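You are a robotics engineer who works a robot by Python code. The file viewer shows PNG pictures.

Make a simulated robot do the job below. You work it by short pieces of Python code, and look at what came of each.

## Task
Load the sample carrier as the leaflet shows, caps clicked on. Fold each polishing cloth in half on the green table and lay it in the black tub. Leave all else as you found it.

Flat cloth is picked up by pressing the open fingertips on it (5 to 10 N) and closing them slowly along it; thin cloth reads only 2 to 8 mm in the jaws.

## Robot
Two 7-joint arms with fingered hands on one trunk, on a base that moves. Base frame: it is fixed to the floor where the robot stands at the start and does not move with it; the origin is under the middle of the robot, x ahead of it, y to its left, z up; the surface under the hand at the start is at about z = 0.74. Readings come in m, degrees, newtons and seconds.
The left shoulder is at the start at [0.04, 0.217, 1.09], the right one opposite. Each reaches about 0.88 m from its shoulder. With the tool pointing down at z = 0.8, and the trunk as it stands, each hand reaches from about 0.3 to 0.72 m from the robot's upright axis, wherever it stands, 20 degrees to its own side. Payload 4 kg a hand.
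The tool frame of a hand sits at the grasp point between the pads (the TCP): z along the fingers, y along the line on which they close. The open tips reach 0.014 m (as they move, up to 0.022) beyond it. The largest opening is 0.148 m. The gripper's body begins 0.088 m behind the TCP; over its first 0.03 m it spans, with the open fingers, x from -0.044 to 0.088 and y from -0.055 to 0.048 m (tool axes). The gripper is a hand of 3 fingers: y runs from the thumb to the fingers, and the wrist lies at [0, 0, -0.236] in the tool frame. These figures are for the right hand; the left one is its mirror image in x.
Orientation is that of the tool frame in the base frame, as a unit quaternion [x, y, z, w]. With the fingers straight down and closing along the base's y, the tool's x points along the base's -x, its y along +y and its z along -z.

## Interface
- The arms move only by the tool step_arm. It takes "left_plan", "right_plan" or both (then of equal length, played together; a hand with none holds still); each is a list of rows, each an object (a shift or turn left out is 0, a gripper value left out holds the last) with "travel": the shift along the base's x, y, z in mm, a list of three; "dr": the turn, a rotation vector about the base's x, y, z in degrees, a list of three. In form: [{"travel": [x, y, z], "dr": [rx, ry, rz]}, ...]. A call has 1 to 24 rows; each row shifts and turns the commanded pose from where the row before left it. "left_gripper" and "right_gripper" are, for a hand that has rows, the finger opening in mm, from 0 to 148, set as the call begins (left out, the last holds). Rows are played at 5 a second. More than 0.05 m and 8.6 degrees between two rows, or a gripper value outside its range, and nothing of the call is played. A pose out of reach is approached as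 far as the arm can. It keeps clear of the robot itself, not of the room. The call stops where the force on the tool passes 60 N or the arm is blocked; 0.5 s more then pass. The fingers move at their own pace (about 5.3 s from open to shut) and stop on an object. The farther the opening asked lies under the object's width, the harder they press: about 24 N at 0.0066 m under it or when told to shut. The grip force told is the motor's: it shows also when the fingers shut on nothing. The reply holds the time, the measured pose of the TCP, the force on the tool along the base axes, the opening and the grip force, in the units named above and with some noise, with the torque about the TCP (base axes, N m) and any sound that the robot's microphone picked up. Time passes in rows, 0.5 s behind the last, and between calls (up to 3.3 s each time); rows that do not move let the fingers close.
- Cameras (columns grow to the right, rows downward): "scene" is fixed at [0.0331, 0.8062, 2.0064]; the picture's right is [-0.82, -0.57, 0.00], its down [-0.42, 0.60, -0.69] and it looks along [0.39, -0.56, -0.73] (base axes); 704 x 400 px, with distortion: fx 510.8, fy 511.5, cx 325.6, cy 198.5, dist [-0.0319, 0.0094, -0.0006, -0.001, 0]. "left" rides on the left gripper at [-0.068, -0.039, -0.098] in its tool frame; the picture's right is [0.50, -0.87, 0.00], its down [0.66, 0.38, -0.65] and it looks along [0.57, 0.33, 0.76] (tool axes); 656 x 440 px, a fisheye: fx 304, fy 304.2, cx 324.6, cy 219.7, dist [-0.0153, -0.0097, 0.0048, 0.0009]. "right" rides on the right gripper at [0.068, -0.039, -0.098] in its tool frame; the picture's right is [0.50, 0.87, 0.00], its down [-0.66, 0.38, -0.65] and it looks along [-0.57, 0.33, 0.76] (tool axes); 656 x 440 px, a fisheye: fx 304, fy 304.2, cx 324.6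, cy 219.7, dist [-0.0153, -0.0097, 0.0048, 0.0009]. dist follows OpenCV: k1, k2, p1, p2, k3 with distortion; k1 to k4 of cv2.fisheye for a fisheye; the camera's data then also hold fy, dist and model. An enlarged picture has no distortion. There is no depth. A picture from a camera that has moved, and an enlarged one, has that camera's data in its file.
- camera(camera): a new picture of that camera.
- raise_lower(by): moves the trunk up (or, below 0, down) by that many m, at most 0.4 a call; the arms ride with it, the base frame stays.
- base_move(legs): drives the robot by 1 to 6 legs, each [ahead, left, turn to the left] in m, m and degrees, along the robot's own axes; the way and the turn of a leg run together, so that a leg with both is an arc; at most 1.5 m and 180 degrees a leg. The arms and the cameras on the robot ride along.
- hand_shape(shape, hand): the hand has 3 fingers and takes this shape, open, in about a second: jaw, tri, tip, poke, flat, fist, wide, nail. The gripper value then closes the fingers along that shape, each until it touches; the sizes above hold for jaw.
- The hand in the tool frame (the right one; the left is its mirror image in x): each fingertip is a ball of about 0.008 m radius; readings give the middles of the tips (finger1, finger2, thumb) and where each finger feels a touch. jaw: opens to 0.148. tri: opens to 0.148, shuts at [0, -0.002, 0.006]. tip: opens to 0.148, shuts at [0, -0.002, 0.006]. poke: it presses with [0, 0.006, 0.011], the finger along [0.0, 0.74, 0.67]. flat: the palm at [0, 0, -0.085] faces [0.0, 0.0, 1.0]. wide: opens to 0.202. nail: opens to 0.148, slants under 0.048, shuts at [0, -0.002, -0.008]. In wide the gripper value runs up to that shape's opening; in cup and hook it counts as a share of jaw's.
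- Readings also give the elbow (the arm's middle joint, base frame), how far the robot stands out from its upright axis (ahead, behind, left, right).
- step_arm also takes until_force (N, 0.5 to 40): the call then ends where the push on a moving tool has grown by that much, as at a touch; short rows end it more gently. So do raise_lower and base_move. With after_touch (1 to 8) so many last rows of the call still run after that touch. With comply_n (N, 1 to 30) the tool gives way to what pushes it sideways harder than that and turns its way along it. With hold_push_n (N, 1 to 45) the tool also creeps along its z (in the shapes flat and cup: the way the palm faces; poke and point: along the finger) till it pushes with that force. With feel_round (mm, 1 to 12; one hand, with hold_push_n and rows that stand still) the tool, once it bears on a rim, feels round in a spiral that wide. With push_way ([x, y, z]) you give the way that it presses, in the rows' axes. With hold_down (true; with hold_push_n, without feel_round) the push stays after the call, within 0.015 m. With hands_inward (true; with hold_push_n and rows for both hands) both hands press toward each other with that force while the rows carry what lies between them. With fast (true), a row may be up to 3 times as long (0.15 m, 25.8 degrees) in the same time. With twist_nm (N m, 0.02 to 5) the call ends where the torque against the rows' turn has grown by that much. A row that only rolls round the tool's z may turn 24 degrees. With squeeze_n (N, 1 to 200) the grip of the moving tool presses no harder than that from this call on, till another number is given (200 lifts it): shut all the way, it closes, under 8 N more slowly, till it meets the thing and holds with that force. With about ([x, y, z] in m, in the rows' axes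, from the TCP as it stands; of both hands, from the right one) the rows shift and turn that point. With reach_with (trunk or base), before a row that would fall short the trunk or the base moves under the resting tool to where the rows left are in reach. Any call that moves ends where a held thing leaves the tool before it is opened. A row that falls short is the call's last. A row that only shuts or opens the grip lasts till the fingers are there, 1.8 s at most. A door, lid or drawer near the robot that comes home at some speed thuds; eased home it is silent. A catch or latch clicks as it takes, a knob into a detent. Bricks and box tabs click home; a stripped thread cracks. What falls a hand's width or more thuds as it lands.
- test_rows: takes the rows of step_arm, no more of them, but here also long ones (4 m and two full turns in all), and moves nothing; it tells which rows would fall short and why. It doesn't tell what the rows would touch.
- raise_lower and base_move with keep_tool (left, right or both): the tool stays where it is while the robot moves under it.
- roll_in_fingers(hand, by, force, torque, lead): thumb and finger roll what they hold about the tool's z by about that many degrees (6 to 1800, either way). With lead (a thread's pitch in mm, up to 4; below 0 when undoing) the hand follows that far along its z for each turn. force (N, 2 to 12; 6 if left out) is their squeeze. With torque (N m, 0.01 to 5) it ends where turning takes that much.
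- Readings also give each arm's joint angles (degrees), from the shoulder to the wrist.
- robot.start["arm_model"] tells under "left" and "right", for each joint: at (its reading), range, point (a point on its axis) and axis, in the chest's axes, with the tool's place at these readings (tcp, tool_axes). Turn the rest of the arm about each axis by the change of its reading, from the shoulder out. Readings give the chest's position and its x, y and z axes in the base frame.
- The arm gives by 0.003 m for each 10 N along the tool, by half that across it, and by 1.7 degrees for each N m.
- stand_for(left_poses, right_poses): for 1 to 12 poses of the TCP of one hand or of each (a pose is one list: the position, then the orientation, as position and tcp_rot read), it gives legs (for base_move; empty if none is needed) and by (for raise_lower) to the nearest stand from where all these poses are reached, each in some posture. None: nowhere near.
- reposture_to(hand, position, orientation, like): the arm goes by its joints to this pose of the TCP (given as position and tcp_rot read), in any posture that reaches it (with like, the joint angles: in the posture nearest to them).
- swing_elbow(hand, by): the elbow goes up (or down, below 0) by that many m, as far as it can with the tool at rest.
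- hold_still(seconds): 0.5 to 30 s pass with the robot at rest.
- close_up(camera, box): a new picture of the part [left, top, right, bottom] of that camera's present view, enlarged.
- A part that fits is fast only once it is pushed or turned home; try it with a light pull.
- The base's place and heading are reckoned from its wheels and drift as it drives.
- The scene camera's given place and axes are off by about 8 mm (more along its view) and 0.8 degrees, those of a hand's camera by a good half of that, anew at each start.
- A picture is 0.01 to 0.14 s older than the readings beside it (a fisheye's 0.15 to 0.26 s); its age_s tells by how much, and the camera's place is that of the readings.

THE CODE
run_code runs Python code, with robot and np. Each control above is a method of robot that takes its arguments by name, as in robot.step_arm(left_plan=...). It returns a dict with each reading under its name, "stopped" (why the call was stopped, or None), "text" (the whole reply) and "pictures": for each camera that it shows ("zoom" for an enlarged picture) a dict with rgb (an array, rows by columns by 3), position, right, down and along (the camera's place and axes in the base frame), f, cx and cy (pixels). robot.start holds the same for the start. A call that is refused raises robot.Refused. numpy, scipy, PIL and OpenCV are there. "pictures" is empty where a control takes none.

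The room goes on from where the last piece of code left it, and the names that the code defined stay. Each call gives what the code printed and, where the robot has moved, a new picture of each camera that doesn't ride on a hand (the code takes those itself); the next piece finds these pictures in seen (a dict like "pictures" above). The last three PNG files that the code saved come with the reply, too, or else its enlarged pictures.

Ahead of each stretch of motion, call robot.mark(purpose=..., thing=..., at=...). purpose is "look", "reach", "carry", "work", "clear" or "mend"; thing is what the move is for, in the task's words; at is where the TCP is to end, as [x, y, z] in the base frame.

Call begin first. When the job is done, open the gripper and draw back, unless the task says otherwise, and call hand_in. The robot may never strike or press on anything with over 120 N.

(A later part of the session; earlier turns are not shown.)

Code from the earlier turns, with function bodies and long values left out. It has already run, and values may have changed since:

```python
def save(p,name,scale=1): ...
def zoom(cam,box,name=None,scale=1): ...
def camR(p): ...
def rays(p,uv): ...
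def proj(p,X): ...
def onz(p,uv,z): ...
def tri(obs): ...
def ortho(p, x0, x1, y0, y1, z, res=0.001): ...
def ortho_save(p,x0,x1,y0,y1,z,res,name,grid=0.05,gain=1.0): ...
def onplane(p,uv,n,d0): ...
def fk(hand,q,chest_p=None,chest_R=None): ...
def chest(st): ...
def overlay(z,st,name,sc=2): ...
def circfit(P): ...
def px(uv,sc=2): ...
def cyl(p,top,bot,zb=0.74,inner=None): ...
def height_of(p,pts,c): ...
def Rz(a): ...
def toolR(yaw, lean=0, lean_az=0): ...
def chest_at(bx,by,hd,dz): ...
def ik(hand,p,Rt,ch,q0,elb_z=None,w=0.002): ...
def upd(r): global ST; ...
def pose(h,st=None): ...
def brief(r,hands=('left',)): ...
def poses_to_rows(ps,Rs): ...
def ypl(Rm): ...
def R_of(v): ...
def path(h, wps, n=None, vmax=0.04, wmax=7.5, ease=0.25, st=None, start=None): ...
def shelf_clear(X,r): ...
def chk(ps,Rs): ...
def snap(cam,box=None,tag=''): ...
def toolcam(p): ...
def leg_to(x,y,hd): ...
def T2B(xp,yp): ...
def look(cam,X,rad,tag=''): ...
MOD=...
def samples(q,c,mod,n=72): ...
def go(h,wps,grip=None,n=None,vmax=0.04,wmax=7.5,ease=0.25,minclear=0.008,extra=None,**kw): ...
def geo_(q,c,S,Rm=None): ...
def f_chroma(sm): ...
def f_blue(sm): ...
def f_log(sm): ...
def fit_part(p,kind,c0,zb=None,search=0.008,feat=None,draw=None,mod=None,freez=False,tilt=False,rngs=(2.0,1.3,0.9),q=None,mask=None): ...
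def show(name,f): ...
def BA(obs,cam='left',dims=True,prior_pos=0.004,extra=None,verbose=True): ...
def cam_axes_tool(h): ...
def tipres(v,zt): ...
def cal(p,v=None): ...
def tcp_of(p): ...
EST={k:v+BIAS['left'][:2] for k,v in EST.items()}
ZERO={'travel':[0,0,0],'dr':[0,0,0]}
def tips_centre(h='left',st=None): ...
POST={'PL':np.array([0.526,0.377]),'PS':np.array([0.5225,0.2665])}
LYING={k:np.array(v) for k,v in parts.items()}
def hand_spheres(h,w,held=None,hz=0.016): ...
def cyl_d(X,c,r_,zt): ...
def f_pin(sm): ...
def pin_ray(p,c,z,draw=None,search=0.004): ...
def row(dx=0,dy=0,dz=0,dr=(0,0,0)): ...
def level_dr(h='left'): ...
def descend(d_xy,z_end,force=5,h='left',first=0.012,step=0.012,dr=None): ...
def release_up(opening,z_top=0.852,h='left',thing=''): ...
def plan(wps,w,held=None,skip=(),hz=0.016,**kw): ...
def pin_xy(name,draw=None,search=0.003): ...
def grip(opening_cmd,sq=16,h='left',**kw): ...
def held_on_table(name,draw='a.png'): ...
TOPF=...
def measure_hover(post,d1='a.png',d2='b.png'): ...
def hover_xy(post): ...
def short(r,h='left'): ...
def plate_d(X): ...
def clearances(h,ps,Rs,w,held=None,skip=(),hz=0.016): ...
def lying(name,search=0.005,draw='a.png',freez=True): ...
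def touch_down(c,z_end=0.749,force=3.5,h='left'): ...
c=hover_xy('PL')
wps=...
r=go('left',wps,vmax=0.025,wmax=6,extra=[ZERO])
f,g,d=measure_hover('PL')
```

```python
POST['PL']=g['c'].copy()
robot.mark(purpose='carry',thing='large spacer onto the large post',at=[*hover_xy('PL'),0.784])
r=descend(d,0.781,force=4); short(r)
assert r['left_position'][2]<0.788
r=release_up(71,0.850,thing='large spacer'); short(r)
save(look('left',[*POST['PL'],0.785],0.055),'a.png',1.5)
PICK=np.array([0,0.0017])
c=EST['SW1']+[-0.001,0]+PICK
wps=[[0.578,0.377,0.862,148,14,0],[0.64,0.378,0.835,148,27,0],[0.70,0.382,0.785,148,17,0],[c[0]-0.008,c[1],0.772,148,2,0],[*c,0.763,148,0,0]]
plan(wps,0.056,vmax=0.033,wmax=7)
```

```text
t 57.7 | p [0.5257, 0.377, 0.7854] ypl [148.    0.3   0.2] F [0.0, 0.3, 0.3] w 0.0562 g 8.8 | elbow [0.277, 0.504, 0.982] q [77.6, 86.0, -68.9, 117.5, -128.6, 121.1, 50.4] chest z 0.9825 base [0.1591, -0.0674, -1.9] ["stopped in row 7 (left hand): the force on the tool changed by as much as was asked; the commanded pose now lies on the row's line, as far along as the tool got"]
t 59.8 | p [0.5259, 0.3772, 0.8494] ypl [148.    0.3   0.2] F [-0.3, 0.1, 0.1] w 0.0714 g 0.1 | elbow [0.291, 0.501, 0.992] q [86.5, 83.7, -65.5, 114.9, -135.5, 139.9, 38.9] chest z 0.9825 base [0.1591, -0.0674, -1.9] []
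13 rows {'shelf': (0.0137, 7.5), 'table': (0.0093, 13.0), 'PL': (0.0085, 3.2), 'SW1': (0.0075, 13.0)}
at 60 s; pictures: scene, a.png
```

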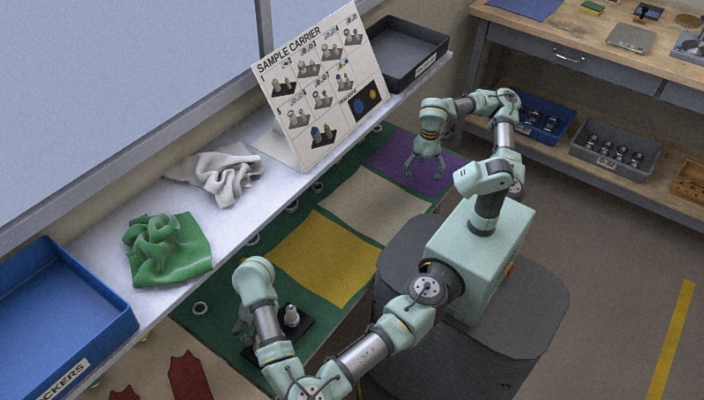

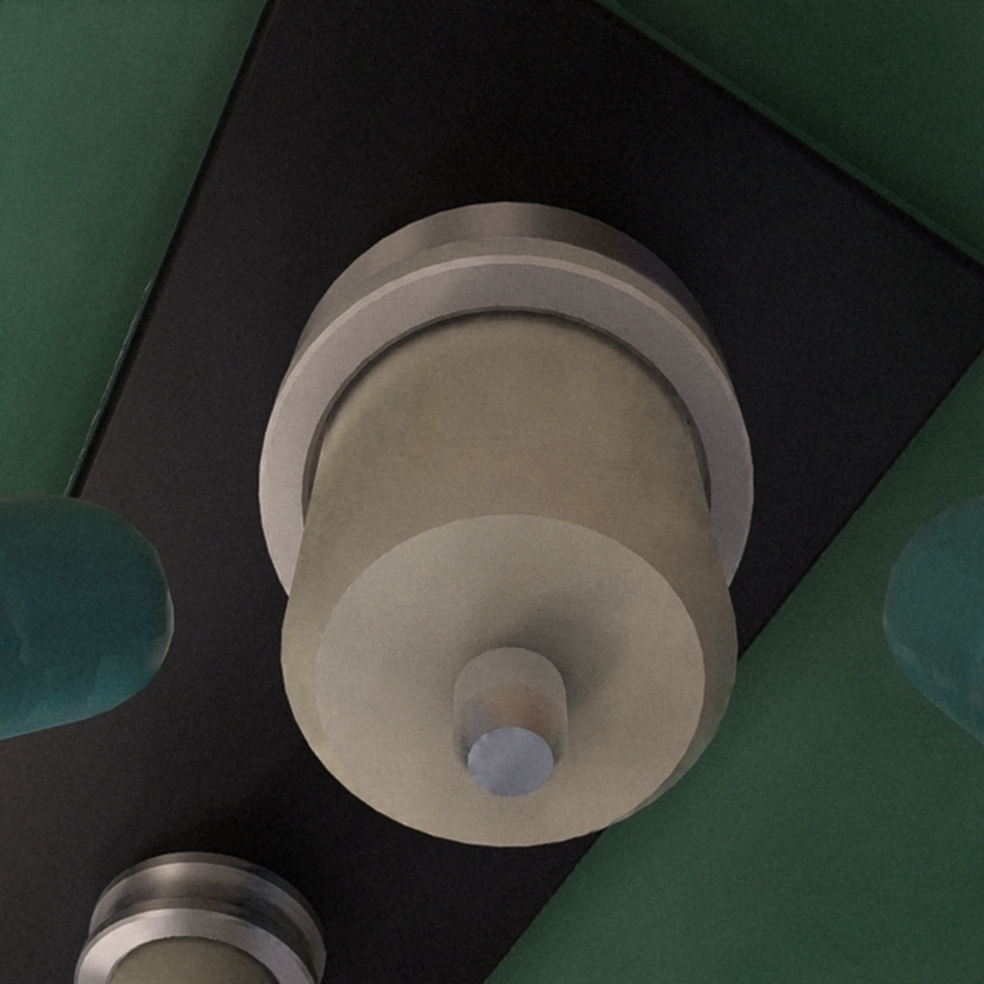

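```python
wps=[[0.575,0.377,0.869,148,13,0],[0.642,0.378,0.838,148,28,0],[0.70,0.382,0.785,148,18,0],[c[0]-0.008,c[1],0.772,148,2,0],[*c,0.763,148,0,0]]
plan(wps,0.06,vmax=0.033,wmax=7)
robot.mark(purpose='reach',thing='small spacer',at=[*c,0.755])
r=go('left',wps,grip=54,vmax=0.033,wmax=7,extra=[ZERO]); short(r)
f=lying('SW1',draw='b.png')
assert np.linalg.norm(f['c']+PICK-pose('left')[0][:2])<0.005 and f['n']>120
r=touch_down(f['c']+PICK); short(r); print(r.get('left_touch'))
r=grip(20,sq=9); short(r); f=held_on_table('SW1')
```

```text
13 rows {'shelf': (0.015, 7.5), 'table': (0.0093, 13.0), 'PL': (0.0141, 2.2), 'SW1': (0.0091, 13.0)}
rows 14 clear 0.017
t 62.7 | p [0.7618, 0.3858, 0.7631] ypl [148.1  -0.2   0.1] F [0.4, -0.6, 0.0] w 0.0514 g 0.1 | elbow [0.48, 0.39, 0.979] q [87.9, 49.0, -80.6, 54.1, -135.3, 117.5, 25.7] chest z 0.9826 base [0.1591, -0.0674, -1.9] []
SW1 [0.7652 0.3838] z 0.7343 tilt [0. 0.] n 210 / 210 rms 0.07
t 64.1 | p [0.7657, 0.3859, 0.7553] ypl [148.1  -0.1   0.1] F [0.0, 0.3, 0.3] w 0.0522 g 0.0 | elbow [0.483, 0.386, 0.975] q [87.0, 48.3, -80.3, 52.7, -135.0, 116.2, 25.7] chest z 0.9826 base [0.1591, -0.0674, -1.9] ["stopped in row 4 (left hand): the force on the tool changed by as much as was asked; the commanded pose now lies on the row's line, as far along as the tool got"]
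None
t 65.4 | p [0.7655, 0.3859, 0.7556] ypl [148.1  -0.1   0.1] F [0.3, 0.2, -0.1] w 0.0363 g 8.8 | elbow [0.483, 0.386, 0.975] q [87.0, 48.3, -80.3, 52.8, -135.1, 116.1, 25.7] chest z 0.9826 base [0.1591, -0.0674, -1.9] []
SW1 [0.7665 0.3828] z 0.7376 tilt [0. 0.] n 182 / 210 rms 0.08
in the tool frame [0.0025 0.0022 0.018 ] tips (array([0.0007, 0.001 ]), np.float64(0.025778214002715998), array([0.0061, 0.0058, 0.0061])) touch [[-0.0175, 0.0123, 0.0078], [0.019, 0.0098, 0.0074], [-0.0017, -0.02, 0.0085]]
at 65 s; pictures: scene, b.png, a.png
```

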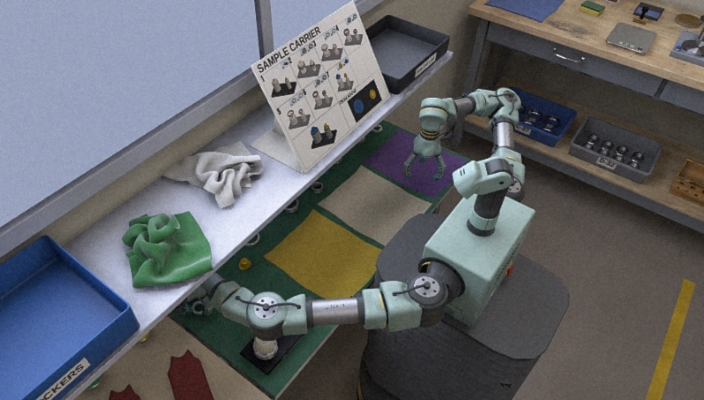

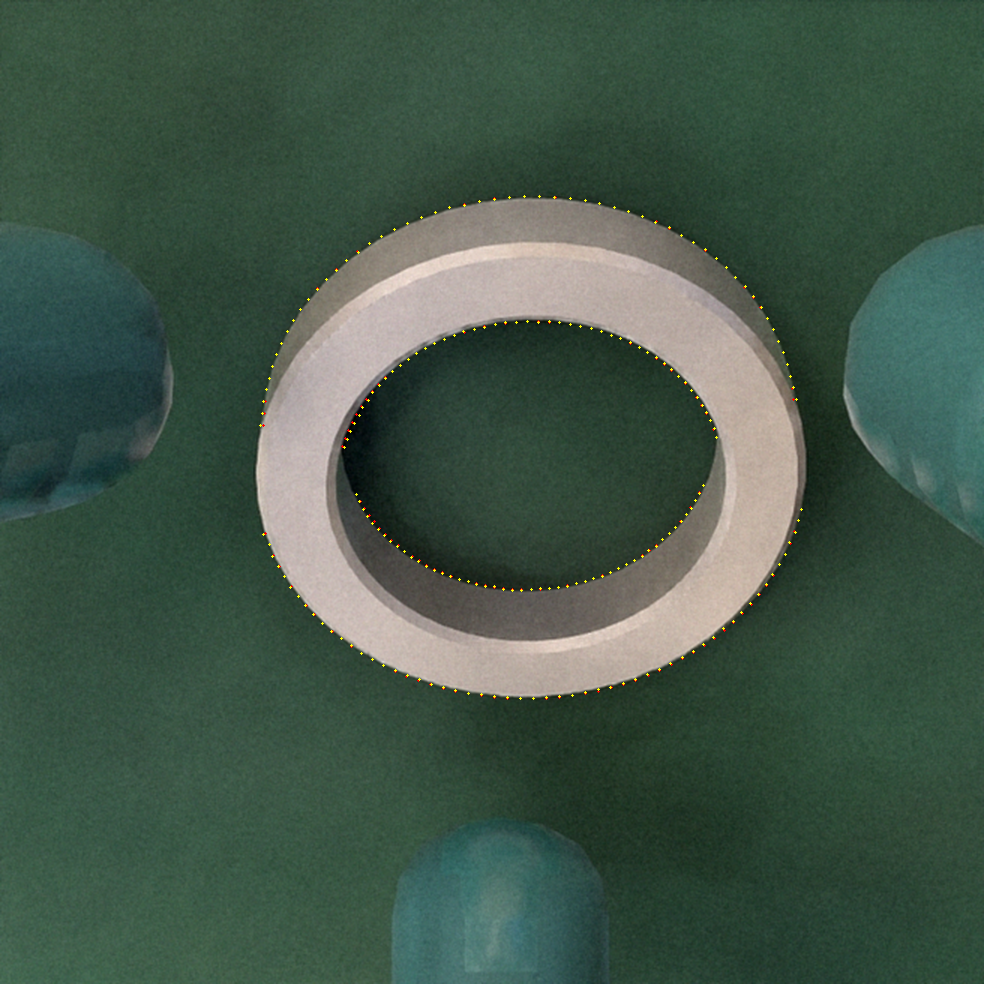

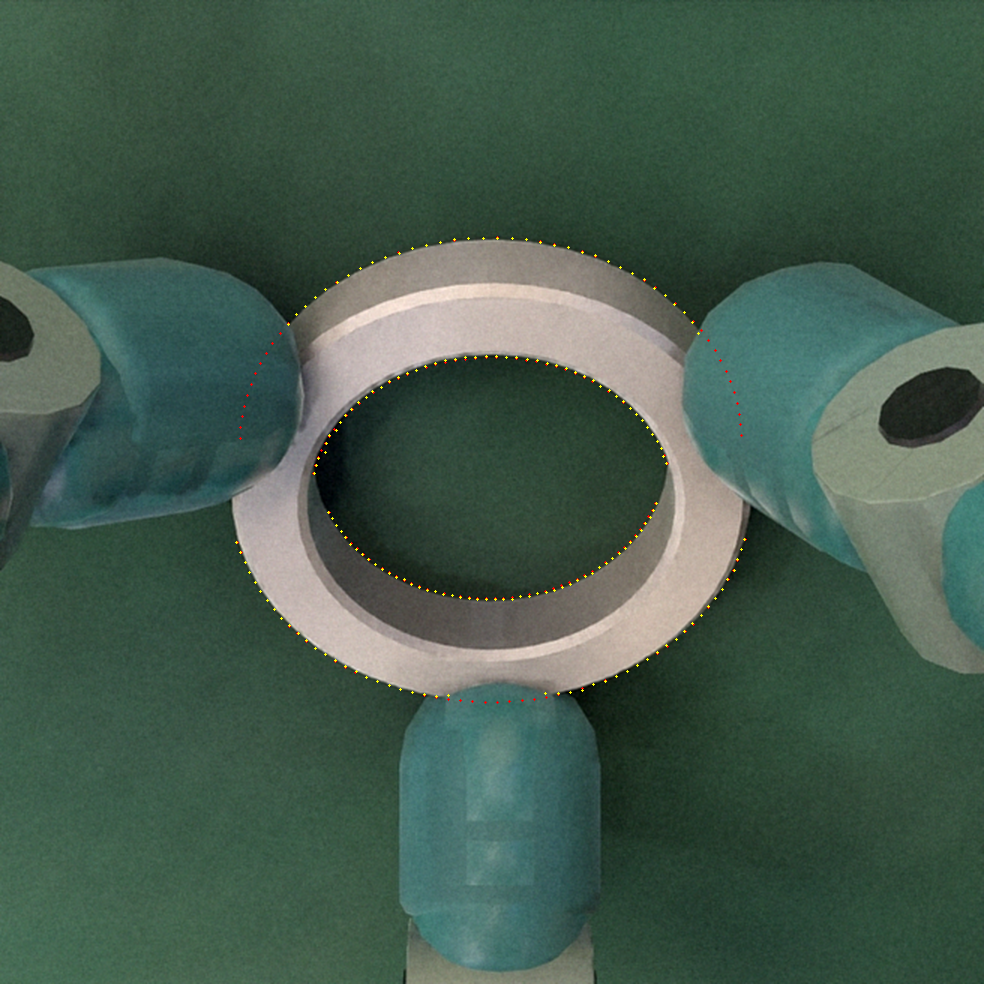

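```python
MOD['SW']=[(0.021,0.0073,'far',1),(0.021,0.0007,'near',1),(0.01495,0.0073,'innear',-1),(0.01495,0.0007,'infar',-1)]
TOPF['SW']=[(0.0204,0.0078,'all',0),(0.0156,0.0078,'all',0)]
f=held_on_table('SW1',draw=None); LYING.pop('SW1')
c=hover_xy('PS')
wps=[[0.752,0.38,0.774,148,3,0],[0.69,0.345,0.785,148,19,0],[0.635,0.305,0.835,148,27,0],[0.575,0.278,0.864,148,13,0],[*c,0.853,148,0,0]]
plan(wps,0.042,'SW',vmax=0.033,wmax=7,hz=0.017)
robot.mark(purpose='carry',thing='small spacer onto the small post',at=[*c,0.853])
r=go('left',wps,vmax=0.033,wmax=7,extra=[ZERO]); short(r); print(r.get('left_touch'))
f,g,d=measure_hover('PS')
```

```text
SW1 [0.7662 0.3832] z 0.7378 tilt [0. 0.] n 181 / 210 rms 0.17
in the tool frame [0.002  0.002  0.0178] tips (array([0.0007, 0.001 ]), np.float64(0.025778214002715998), array([0.0061, 0.0058, 0.0061])) touch [[-0.0175, 0.0123, 0.0078], [0.019, 0.0098, 0.0074], [-0.0017, -0.02, 0.0085]]
14 rows {'shelf': (0.0192, 6.5), 'table': (-0.0007, 0.0), 'PS': (0.0079, 13.2)}
rows 15 clear 0.020
t 68.7 | p [0.5216, 0.2683, 0.8531] ypl [148.1   0.2  -0.2] F [0.6, -0.2, 0.3] w 0.0374 g 8.4 | elbow [0.359, 0.478, 0.995] q [89.6, 72.2, -66.1, 126.8, -128.9, 139.0, 64.0] chest z 0.9826 base [0.1591, -0.0674, -1.9] []
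[[-0.0178, 0.0113, 0.0088], [0.0189, 0.0098, 0.0077], [-0.0016, -0.0204, 0.008]]
held [0.5222 0.2656] z 0.8356 tilt [ 0.3 -0.8] n 141 / 240 rms 0.15
expected [0.5222 0.2655 0.8353]
PS [0.5199 0.2667] z 0.8283 tilt [0. 0.] n 98 / 120 rms 0.04
correction mm [-2.2475  1.0609]
at 69 s; pictures: scene, a.png, b.png
```

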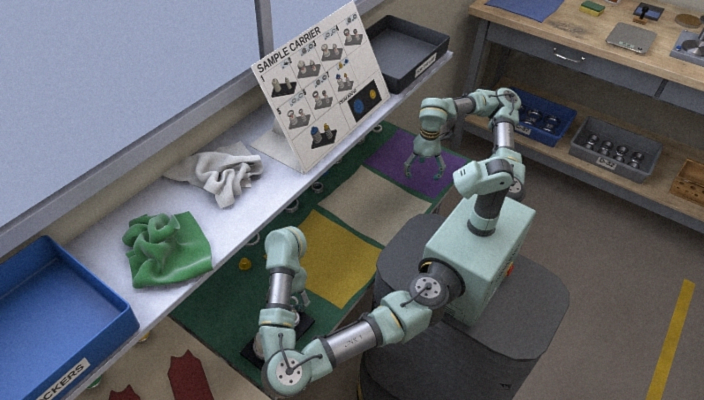

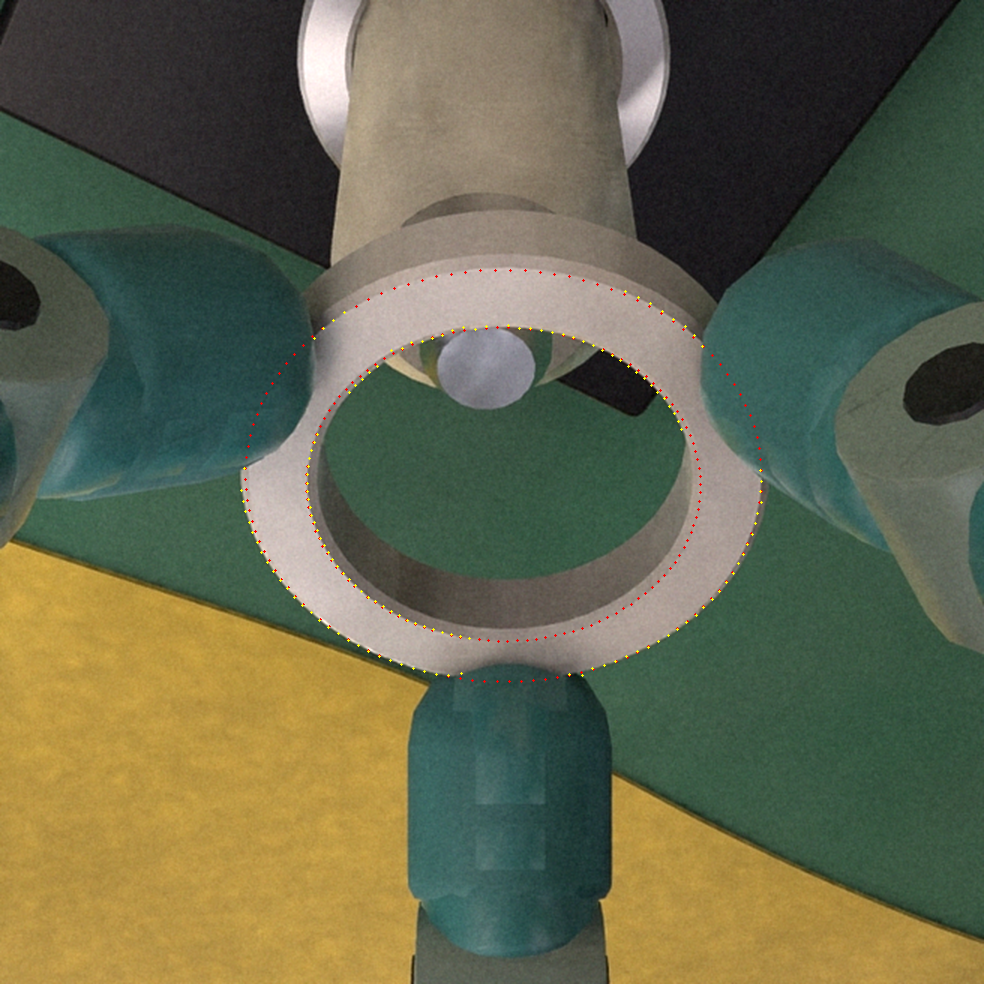

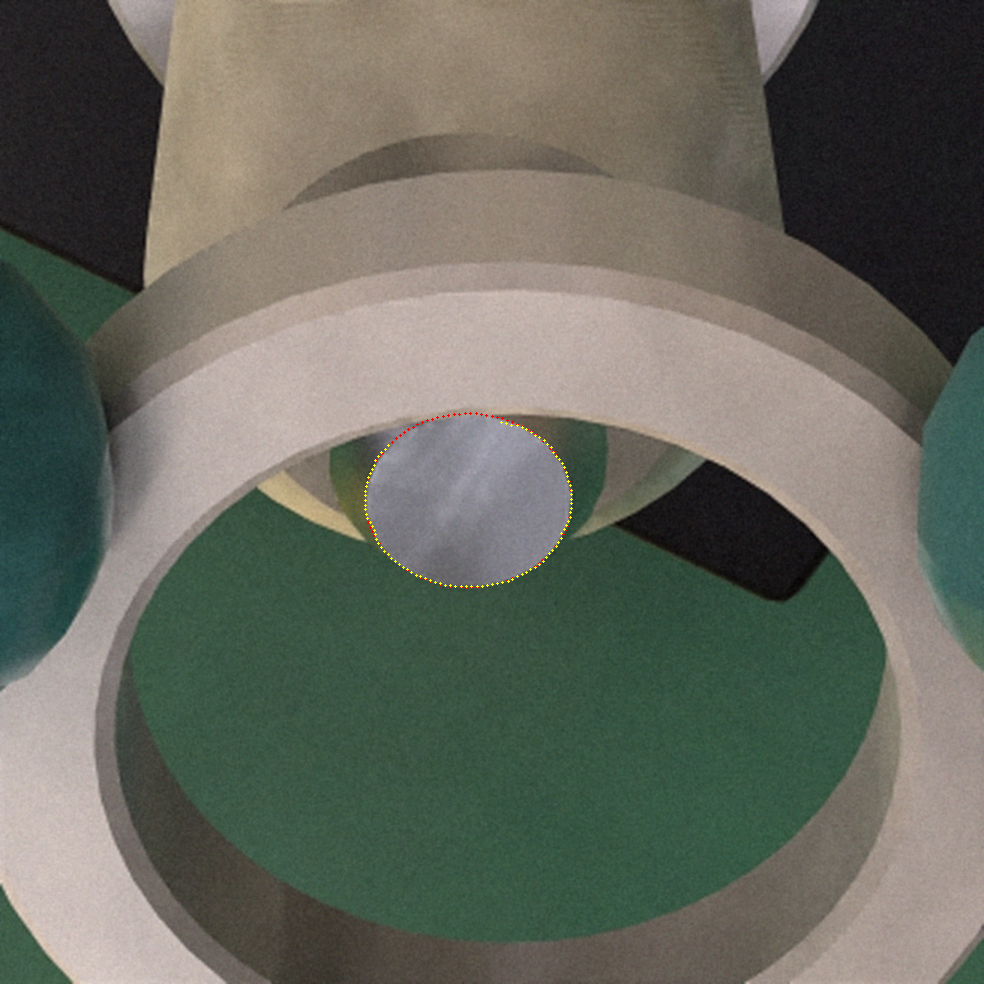

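```python
r=upd(robot.hold_still(seconds=0.5)); short(r)
f,g,d=measure_hover('PS',None,'b.png')
```

```text
t 69.2 | p [0.5218, 0.2684, 0.8533] ypl [148.1   0.1  -0.1] F [0.5, -0.1, 0.2] w 0.0374 g 8.6 | elbow [0.359, 0.478, 0.995] q [89.6, 72.2, -66.2, 126.7, -128.9, 139.0, 63.9] chest z 0.9826 base [0.1591, -0.0674, -1.9] []
held [0.5223 0.2658] z 0.8359 tilt [ 0.4 -0.7] n 141 / 240 rms 0.16
expected [0.5224 0.2655 0.8354]
PS [0.5224 0.2665] z 0.8283 tilt [0. 0.] n 114 / 120 rms 0.04
correction mm [0.1017 0.7883]
at 69 s; pictures: scene, b.png
```

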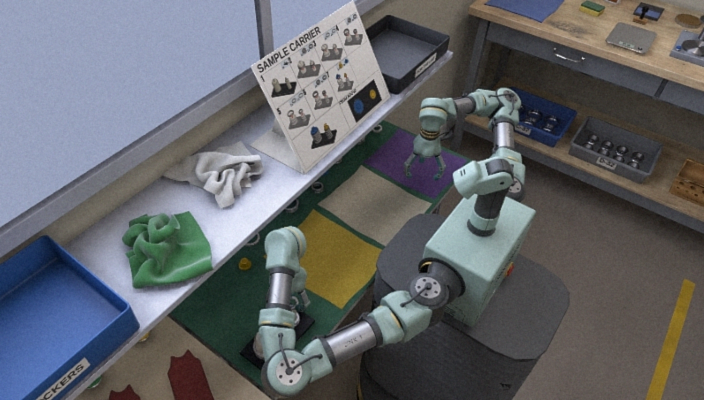

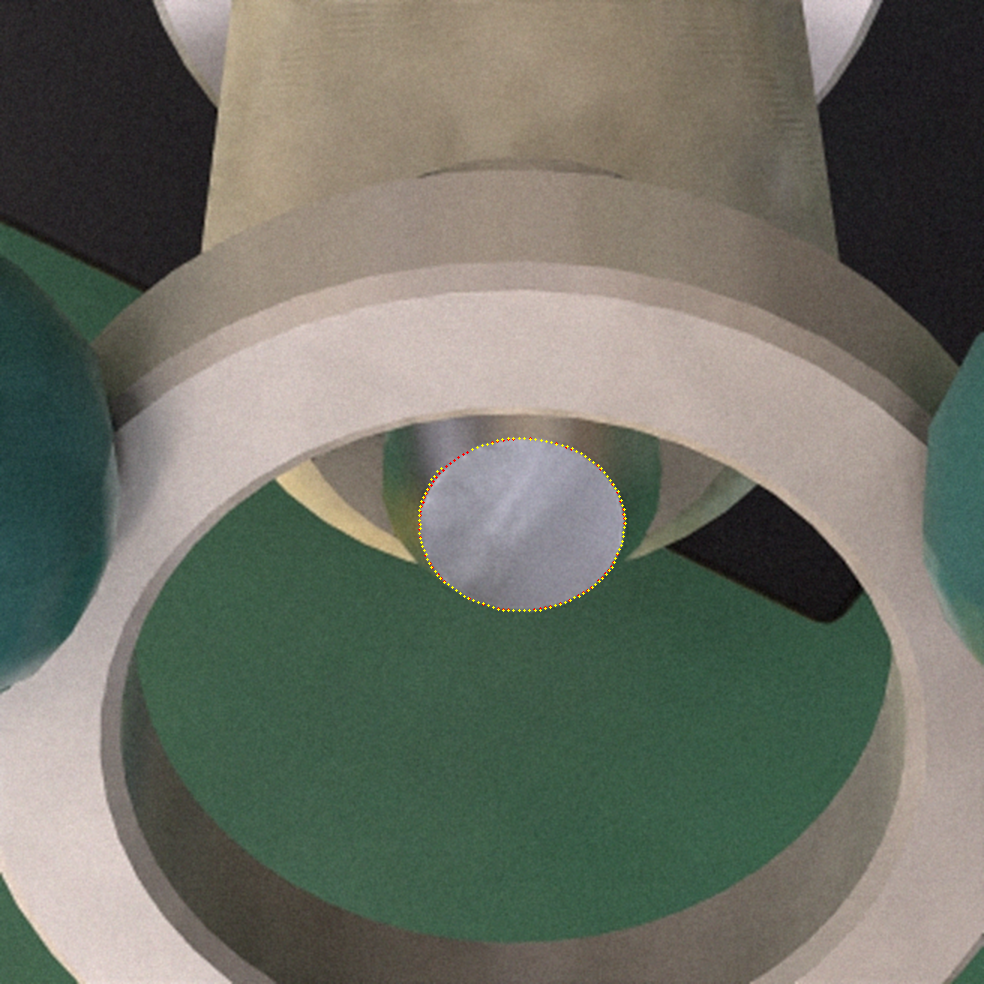

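```python
POST['PS']=g['c'].copy()
robot.mark(purpose='carry',thing='small spacer onto the small post',at=[*hover_xy('PS'),0.785])
r=descend(d,0.781,force=4); short(r)
assert r['left_position'][2]<0.789
r=release_up(76,0.850,thing='small spacer'); short(r)
save(look('left',[*POST['PS'],0.785],0.05),'a.png',1.5)
def drive(xp,yp,hd=-2.1):
    lg=leg_to(*T2B(xp,yp),hd); r=upd(robot.base_move(legs=[lg])); print('leg',lg); short(r); return r
robot.mark(purpose='reach',thing='second large steel ring',at=[0.527,0.135,0.85])
r=drive(0.169,-0.195)
save(snap('left'),'b.png',1.5)
```

```text
t 72.8 | p [0.5217, 0.2689, 0.7849] ypl [148.1   0.2  -0.2] F [-0.5, 0.0, 1.2] w 0.0385 g 9.2 | elbow [0.347, 0.483, 0.967] q [76.9, 74.2, -66.0, 129.8, -129.8, 125.6, 71.4] chest z 0.9826 base [0.1591, -0.0674, -1.9] ["stopped in row 7 (left hand): the force on the tool changed by as much as was asked; the commanded pose now lies on the row's line, as far along as the tool got"]
t 75.1 | p [0.5219, 0.2687, 0.8499] ypl [148.1   0.3  -0.2] F [-0.1, 0.2, -0.6] w 0.0759 g 0.0 | elbow [0.358, 0.4781, 0.992] q [88.4, 72.4, -65.4, 127.0, -129.2, 138.6, 64.1] chest z 0.9826 base [0.1591, -0.0674, -1.9] []
leg [0.0073, -0.1335, -0.2]
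t 76.9 | p [0.5248, 0.1337, 0.8498] ypl [148.    0.2  -0.1] F [0.4, 0.2, 0.4] w 0.0759 g 0.2 | elbow [0.362, 0.344, 0.992] q [88.4, 72.4, -65.5, 126.9, -129.2, 138.6, 64.0] chest z 0.9826 base [0.1597, -0.204, -2.4] []
at 77 s; pictures: scene, a.png, b.png
```

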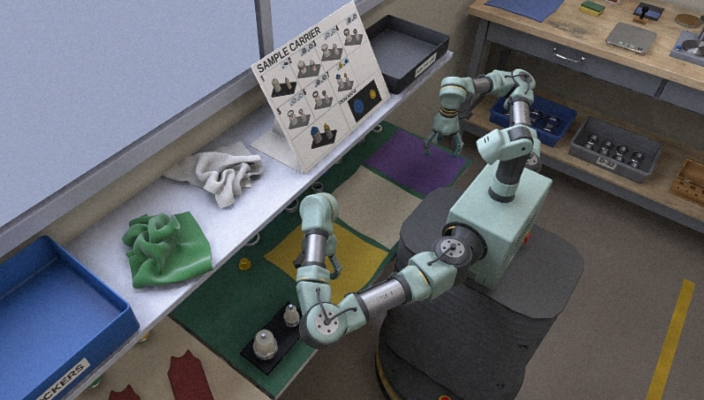

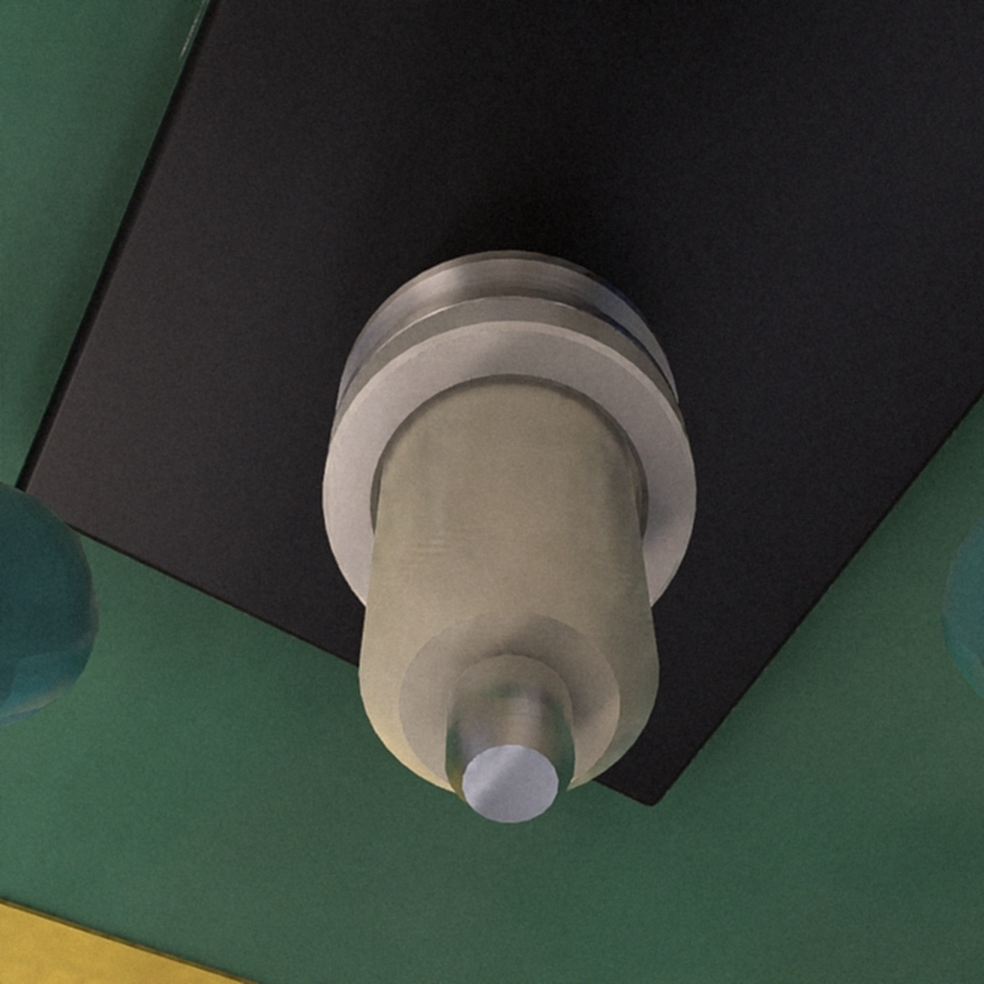

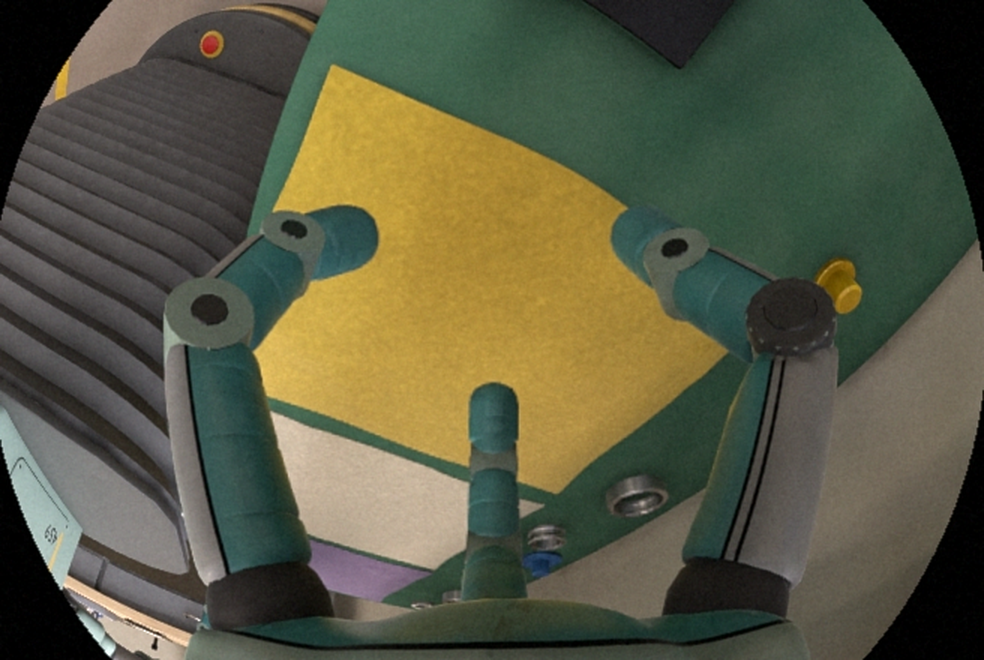

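```python
ZT=0.7383
for nm,dr in [('LS2','a.png'),('YC',None),('SS2','b.png')]:
    f=lying(nm,search=0.008,draw=dr,freez=False); print('  was',LYING[nm]); 
    if nm=='LS2': c=f['c']+PICK
wps=[[0.565,0.10,0.812,148,9,0],[0.65,0.03,0.786,148,8,0],[c[0]-0.03,c[1]+0.015,0.781,148,0,0],[*c,0.776,148,0,0]]
plan(wps,0.08,vmax=0.036)
ps,Rs=path('left',wps); print(robot.test_rows(left_plan=poses_to_rows(ps,Rs)+[row(0,0,-0.022)])['text'])
```

```text
LS2 [ 0.8027 -0.0779] z 0.7383 tilt [0. 0.] n 160 / 170 rms 0.37
  was [ 0.8019 -0.0752]
YC [0.7619 0.1945] z 0.7383 tilt [0. 0.] n 54 / 82 rms 0.22
  was [0.7613 0.1937]
SS2 [ 0.7733 -0.1962] z 0.7383 tilt [0. 0.] n 109 / 114 rms 0.35
  was [ 0.768 -0.195]
14 rows {'shelf': (0.0089, 5.2), 'wall': (0.0251, 14.0), 'table': (0.0227, 14.0), 'LS2': (0.0104, 12.5)}
every row is in reach
left fingertips at the last pose, as now bent (base frame): [[0.757, -0.075, 0.749], [0.823, -0.116, 0.749], [0.827, -0.037, 0.748]]
at 77 s; pictures: scene, a.png, b.png
```

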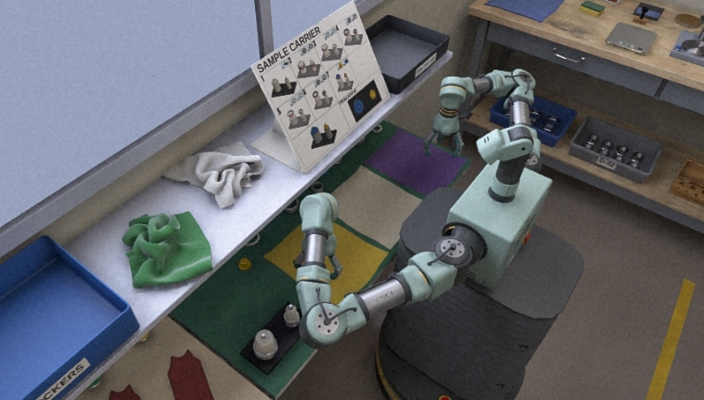

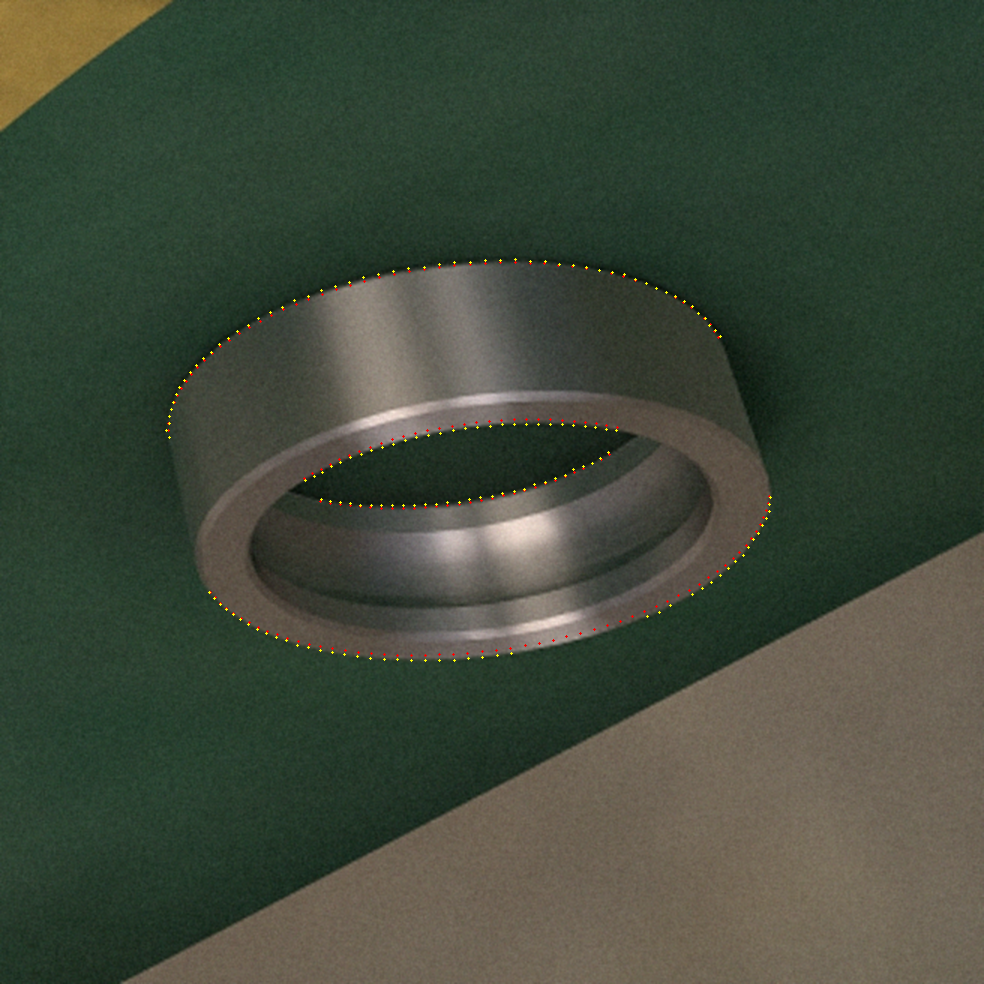

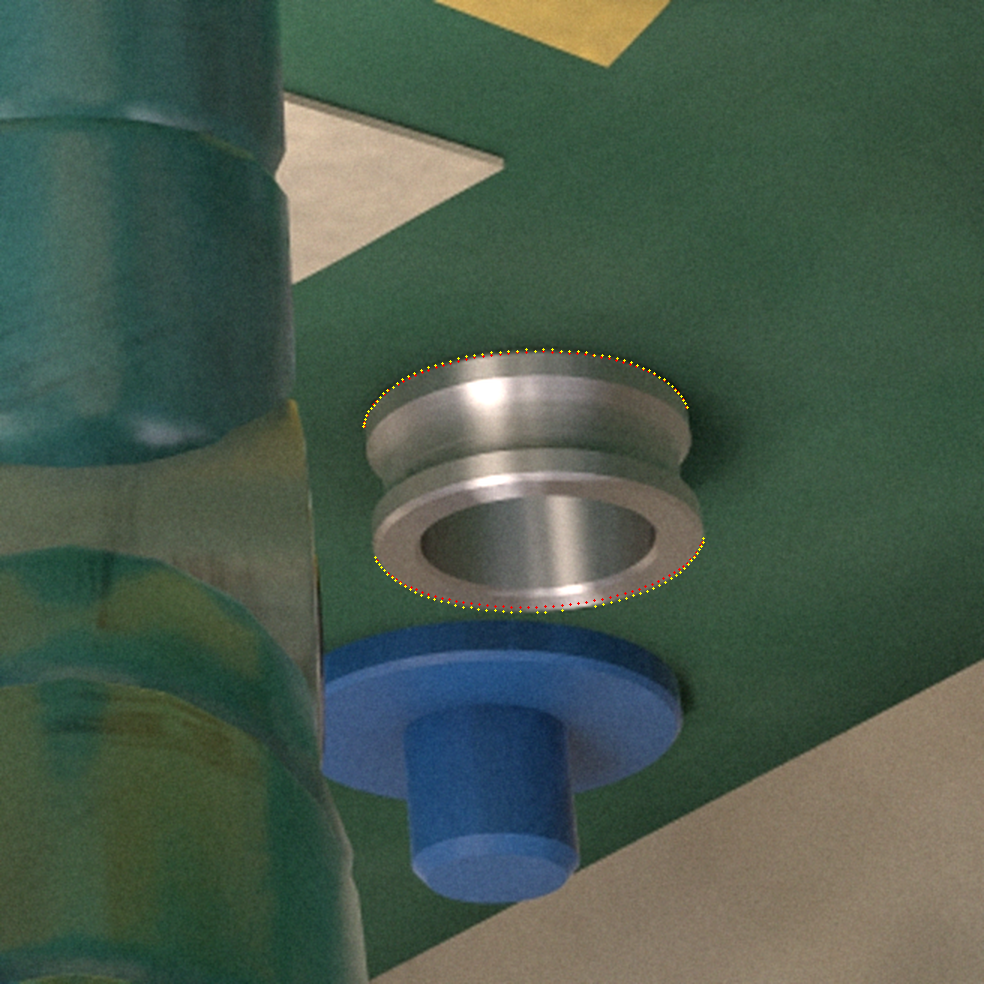

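```python
c=np.array([0.8022,-0.0768])+PICK; ZG=0.756
wps=[[0.565,0.10,0.808,148,10,0],[0.65,0.03,0.783,148,9,0],[c[0]-0.04,c[1]+0.02,0.781,148,0,0],[c[0]-0.006,c[1]+0.002,0.777,148,0,0],[*c,ZG,148,0,0]]
plan(wps,0.08,vmax=0.033)
robot.mark(purpose='reach',thing='second large steel ring',at=[*c,ZG])
r=go('left',wps,grip=80,vmax=0.033); short(r)
r=grip(40,sq=16); short(r); f=held_on_table('LS2'); LYING.pop('LS2')
for nm,dr in [('SS2','b.png'),('BC','c.png')]:
    f=lying(nm,search=0.008,draw=dr,freez=False)
    if nm=='SS2': LYING[nm]=f['c']
```

```text
16 rows {'shelf': (0.0134, 0.0), 'wall': (0.0256, 16.0), 'table': (0.0027, 16.0), 'LS2': (0.0077, 16.0)}
rows 16 clear 0.013
t 81.2 | p [0.8023, -0.0747, 0.7561] ypl [148.   -0.3   0.2] F [0.1, -0.1, -0.2] w 0.0795 g 0.0 | elbow [0.57, 0.083, 0.967] q [86.3, 18.4, -78.4, 57.4, -139.3, 119.5, 57.8] chest z 0.9826 base [0.1597, -0.2039, -2.3] []
t 82.2 | p [0.8024, -0.0746, 0.7558] ypl [148.   -0.3   0.2] F [0.0, 0.0, -0.4] w 0.0555 g 16.0 | elbow [0.57, 0.083, 0.967] q [86.3, 18.4, -78.5, 57.4, -139.3, 119.5, 57.8] chest z 0.9826 base [0.1597, -0.2039, -2.3] []
LS2 [ 0.8025 -0.0771] z 0.7373 tilt [0. 0.] n 175 / 208 rms 0.14
in the tool frame [0.0014 0.0021 0.0184] tips (array([-0.0004,  0.0009]), np.float64(0.03583761139467472), array([0.0068, 0.0056, 0.005 ])) touch [[-0.0284, 0.0147, 0.0058], [0.0253, 0.0162, 0.0052], [0.0007, -0.0289, 0.0051]]
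SS2 [ 0.7733 -0.1944] z 0.7383 tilt [0. 0.] n 101 / 144 rms 0.28
BC [ 0.8194 -0.2771] z 0.7383 tilt [0. 0.] n 81 / 81 rms 0.19
at 82 s; pictures: scene, a.png, b.png, c.png
```

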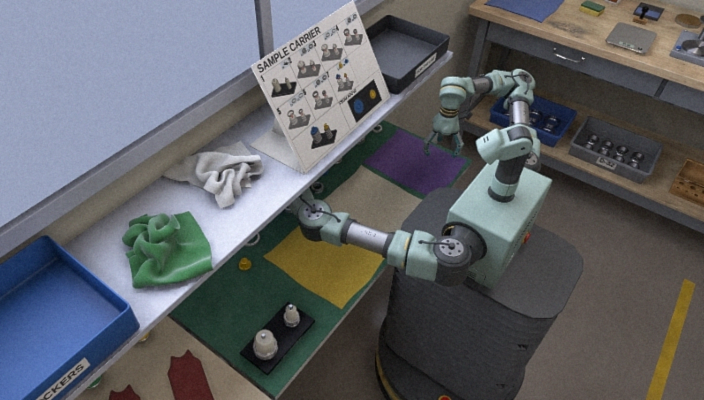

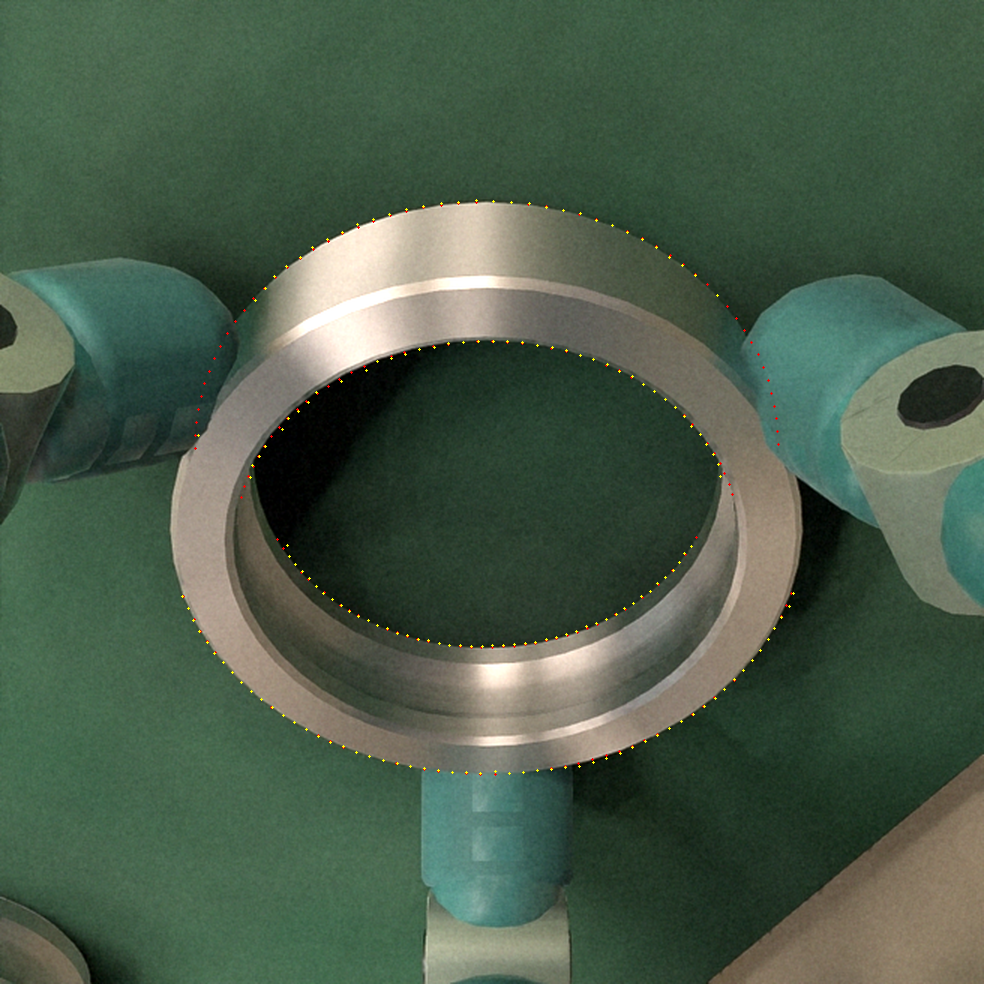

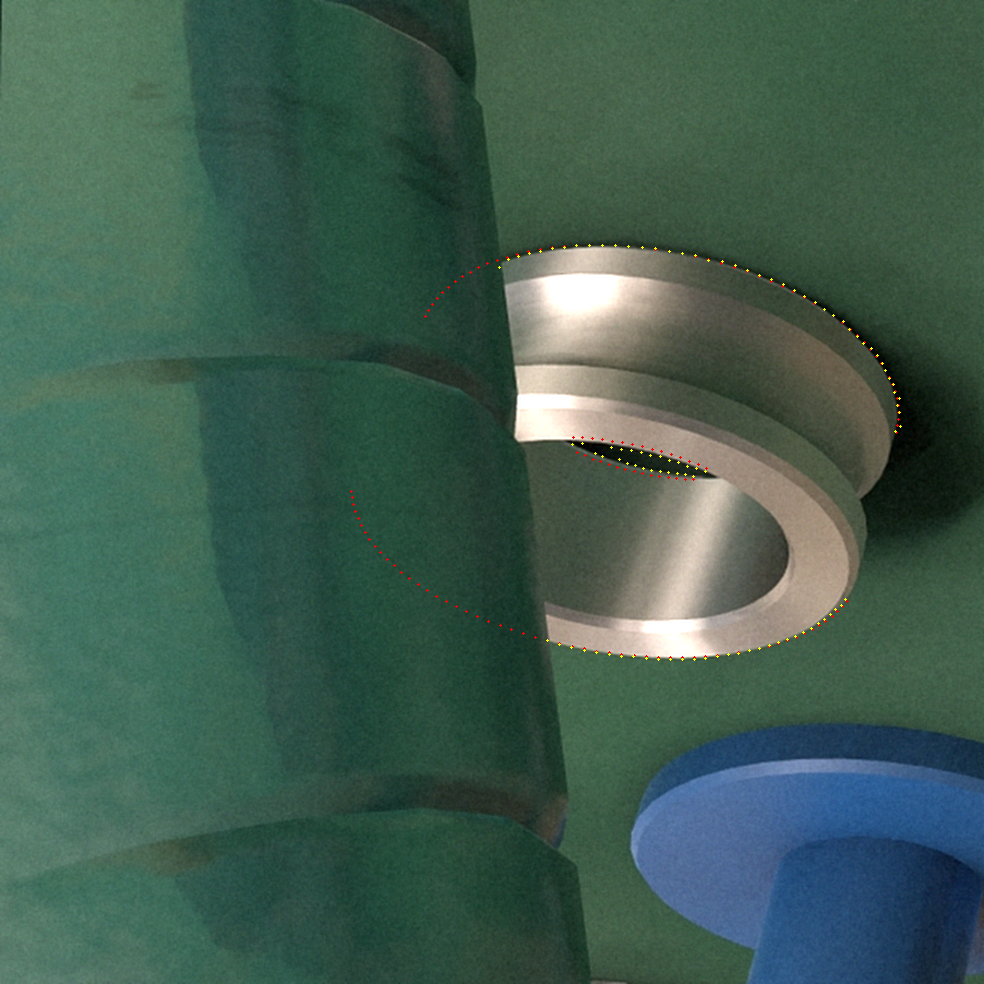

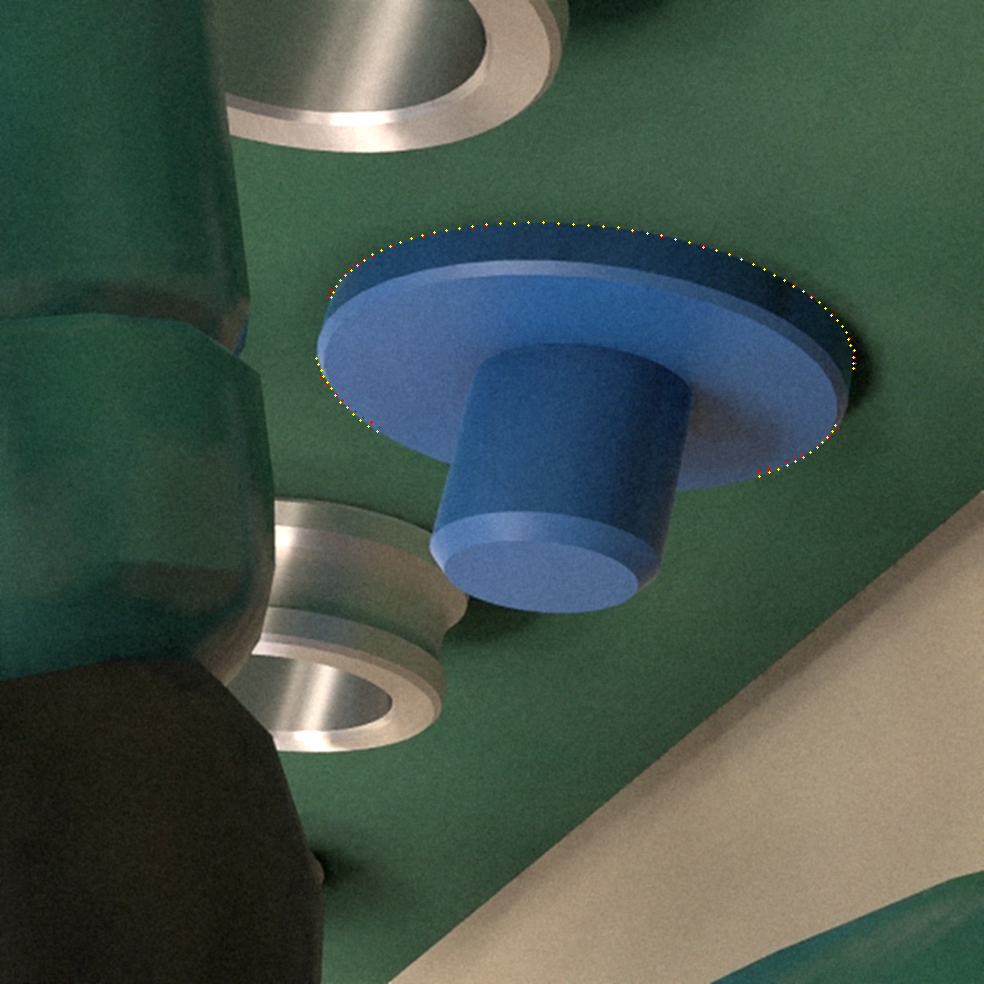

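```python
LYING['BC']=np.array([0.8194,-0.2771]); Z3=[ZERO]*3
c=hover_xy('PL')
wps=[[0.787,-0.066,0.780,148,2,0],[0.665,0.05,0.787,148,17,0],[0.58,0.17,0.845,148,16,0],[0.535,0.29,0.868,148,4,0],[*c,0.857,148,0,0]]
plan(wps,0.062,'LS',vmax=0.038,hz=0.018)
robot.mark(purpose='carry',thing='second large steel ring onto the large post',at=[*c,0.857])
r=go('left',wps,vmax=0.038,extra=Z3); short(r); print(r.get('left_touch'))
f,g,d=measure_hover('PL')
```

```text
21 rows {'shelf': (0.009, 10.5), 'wall': (0.0241, 0.0), 'table': (-0.0012, 0.0), 'PL': (0.0123, 19.2), 'PS': (0.0107, 15.0)}
rows 24 clear 0.010
t 87.9 | p [0.5257, 0.3774, 0.8571] ypl [148.    0.1  -0.4] F [-0.1, -0.1, -1.3] w 0.0562 g 15.9 | elbow [0.262, 0.373, 0.994] q [84.7, 88.8, -63.4, 91.9, -146.2, 144.2, 6.4] chest z 0.9832 base [0.1597, -0.2039, -2.3] []
[[-0.0269, 0.0149, 0.0046], [0.0261, 0.0165, 0.0049], [0.0012, -0.0284, 0.0054]]
held [0.526  0.3747] z 0.8396 tilt [0.2 0. ] n 168 / 240 rms 0.16
expected [0.5259 0.3746 0.8387]
PL [0.5268 0.3745] z 0.8283 tilt [0. 0.] n 106 / 120 rms 0.08
correction mm [ 0.7524 -0.1325]
at 88 s; pictures: scene, a.png, b.png
```

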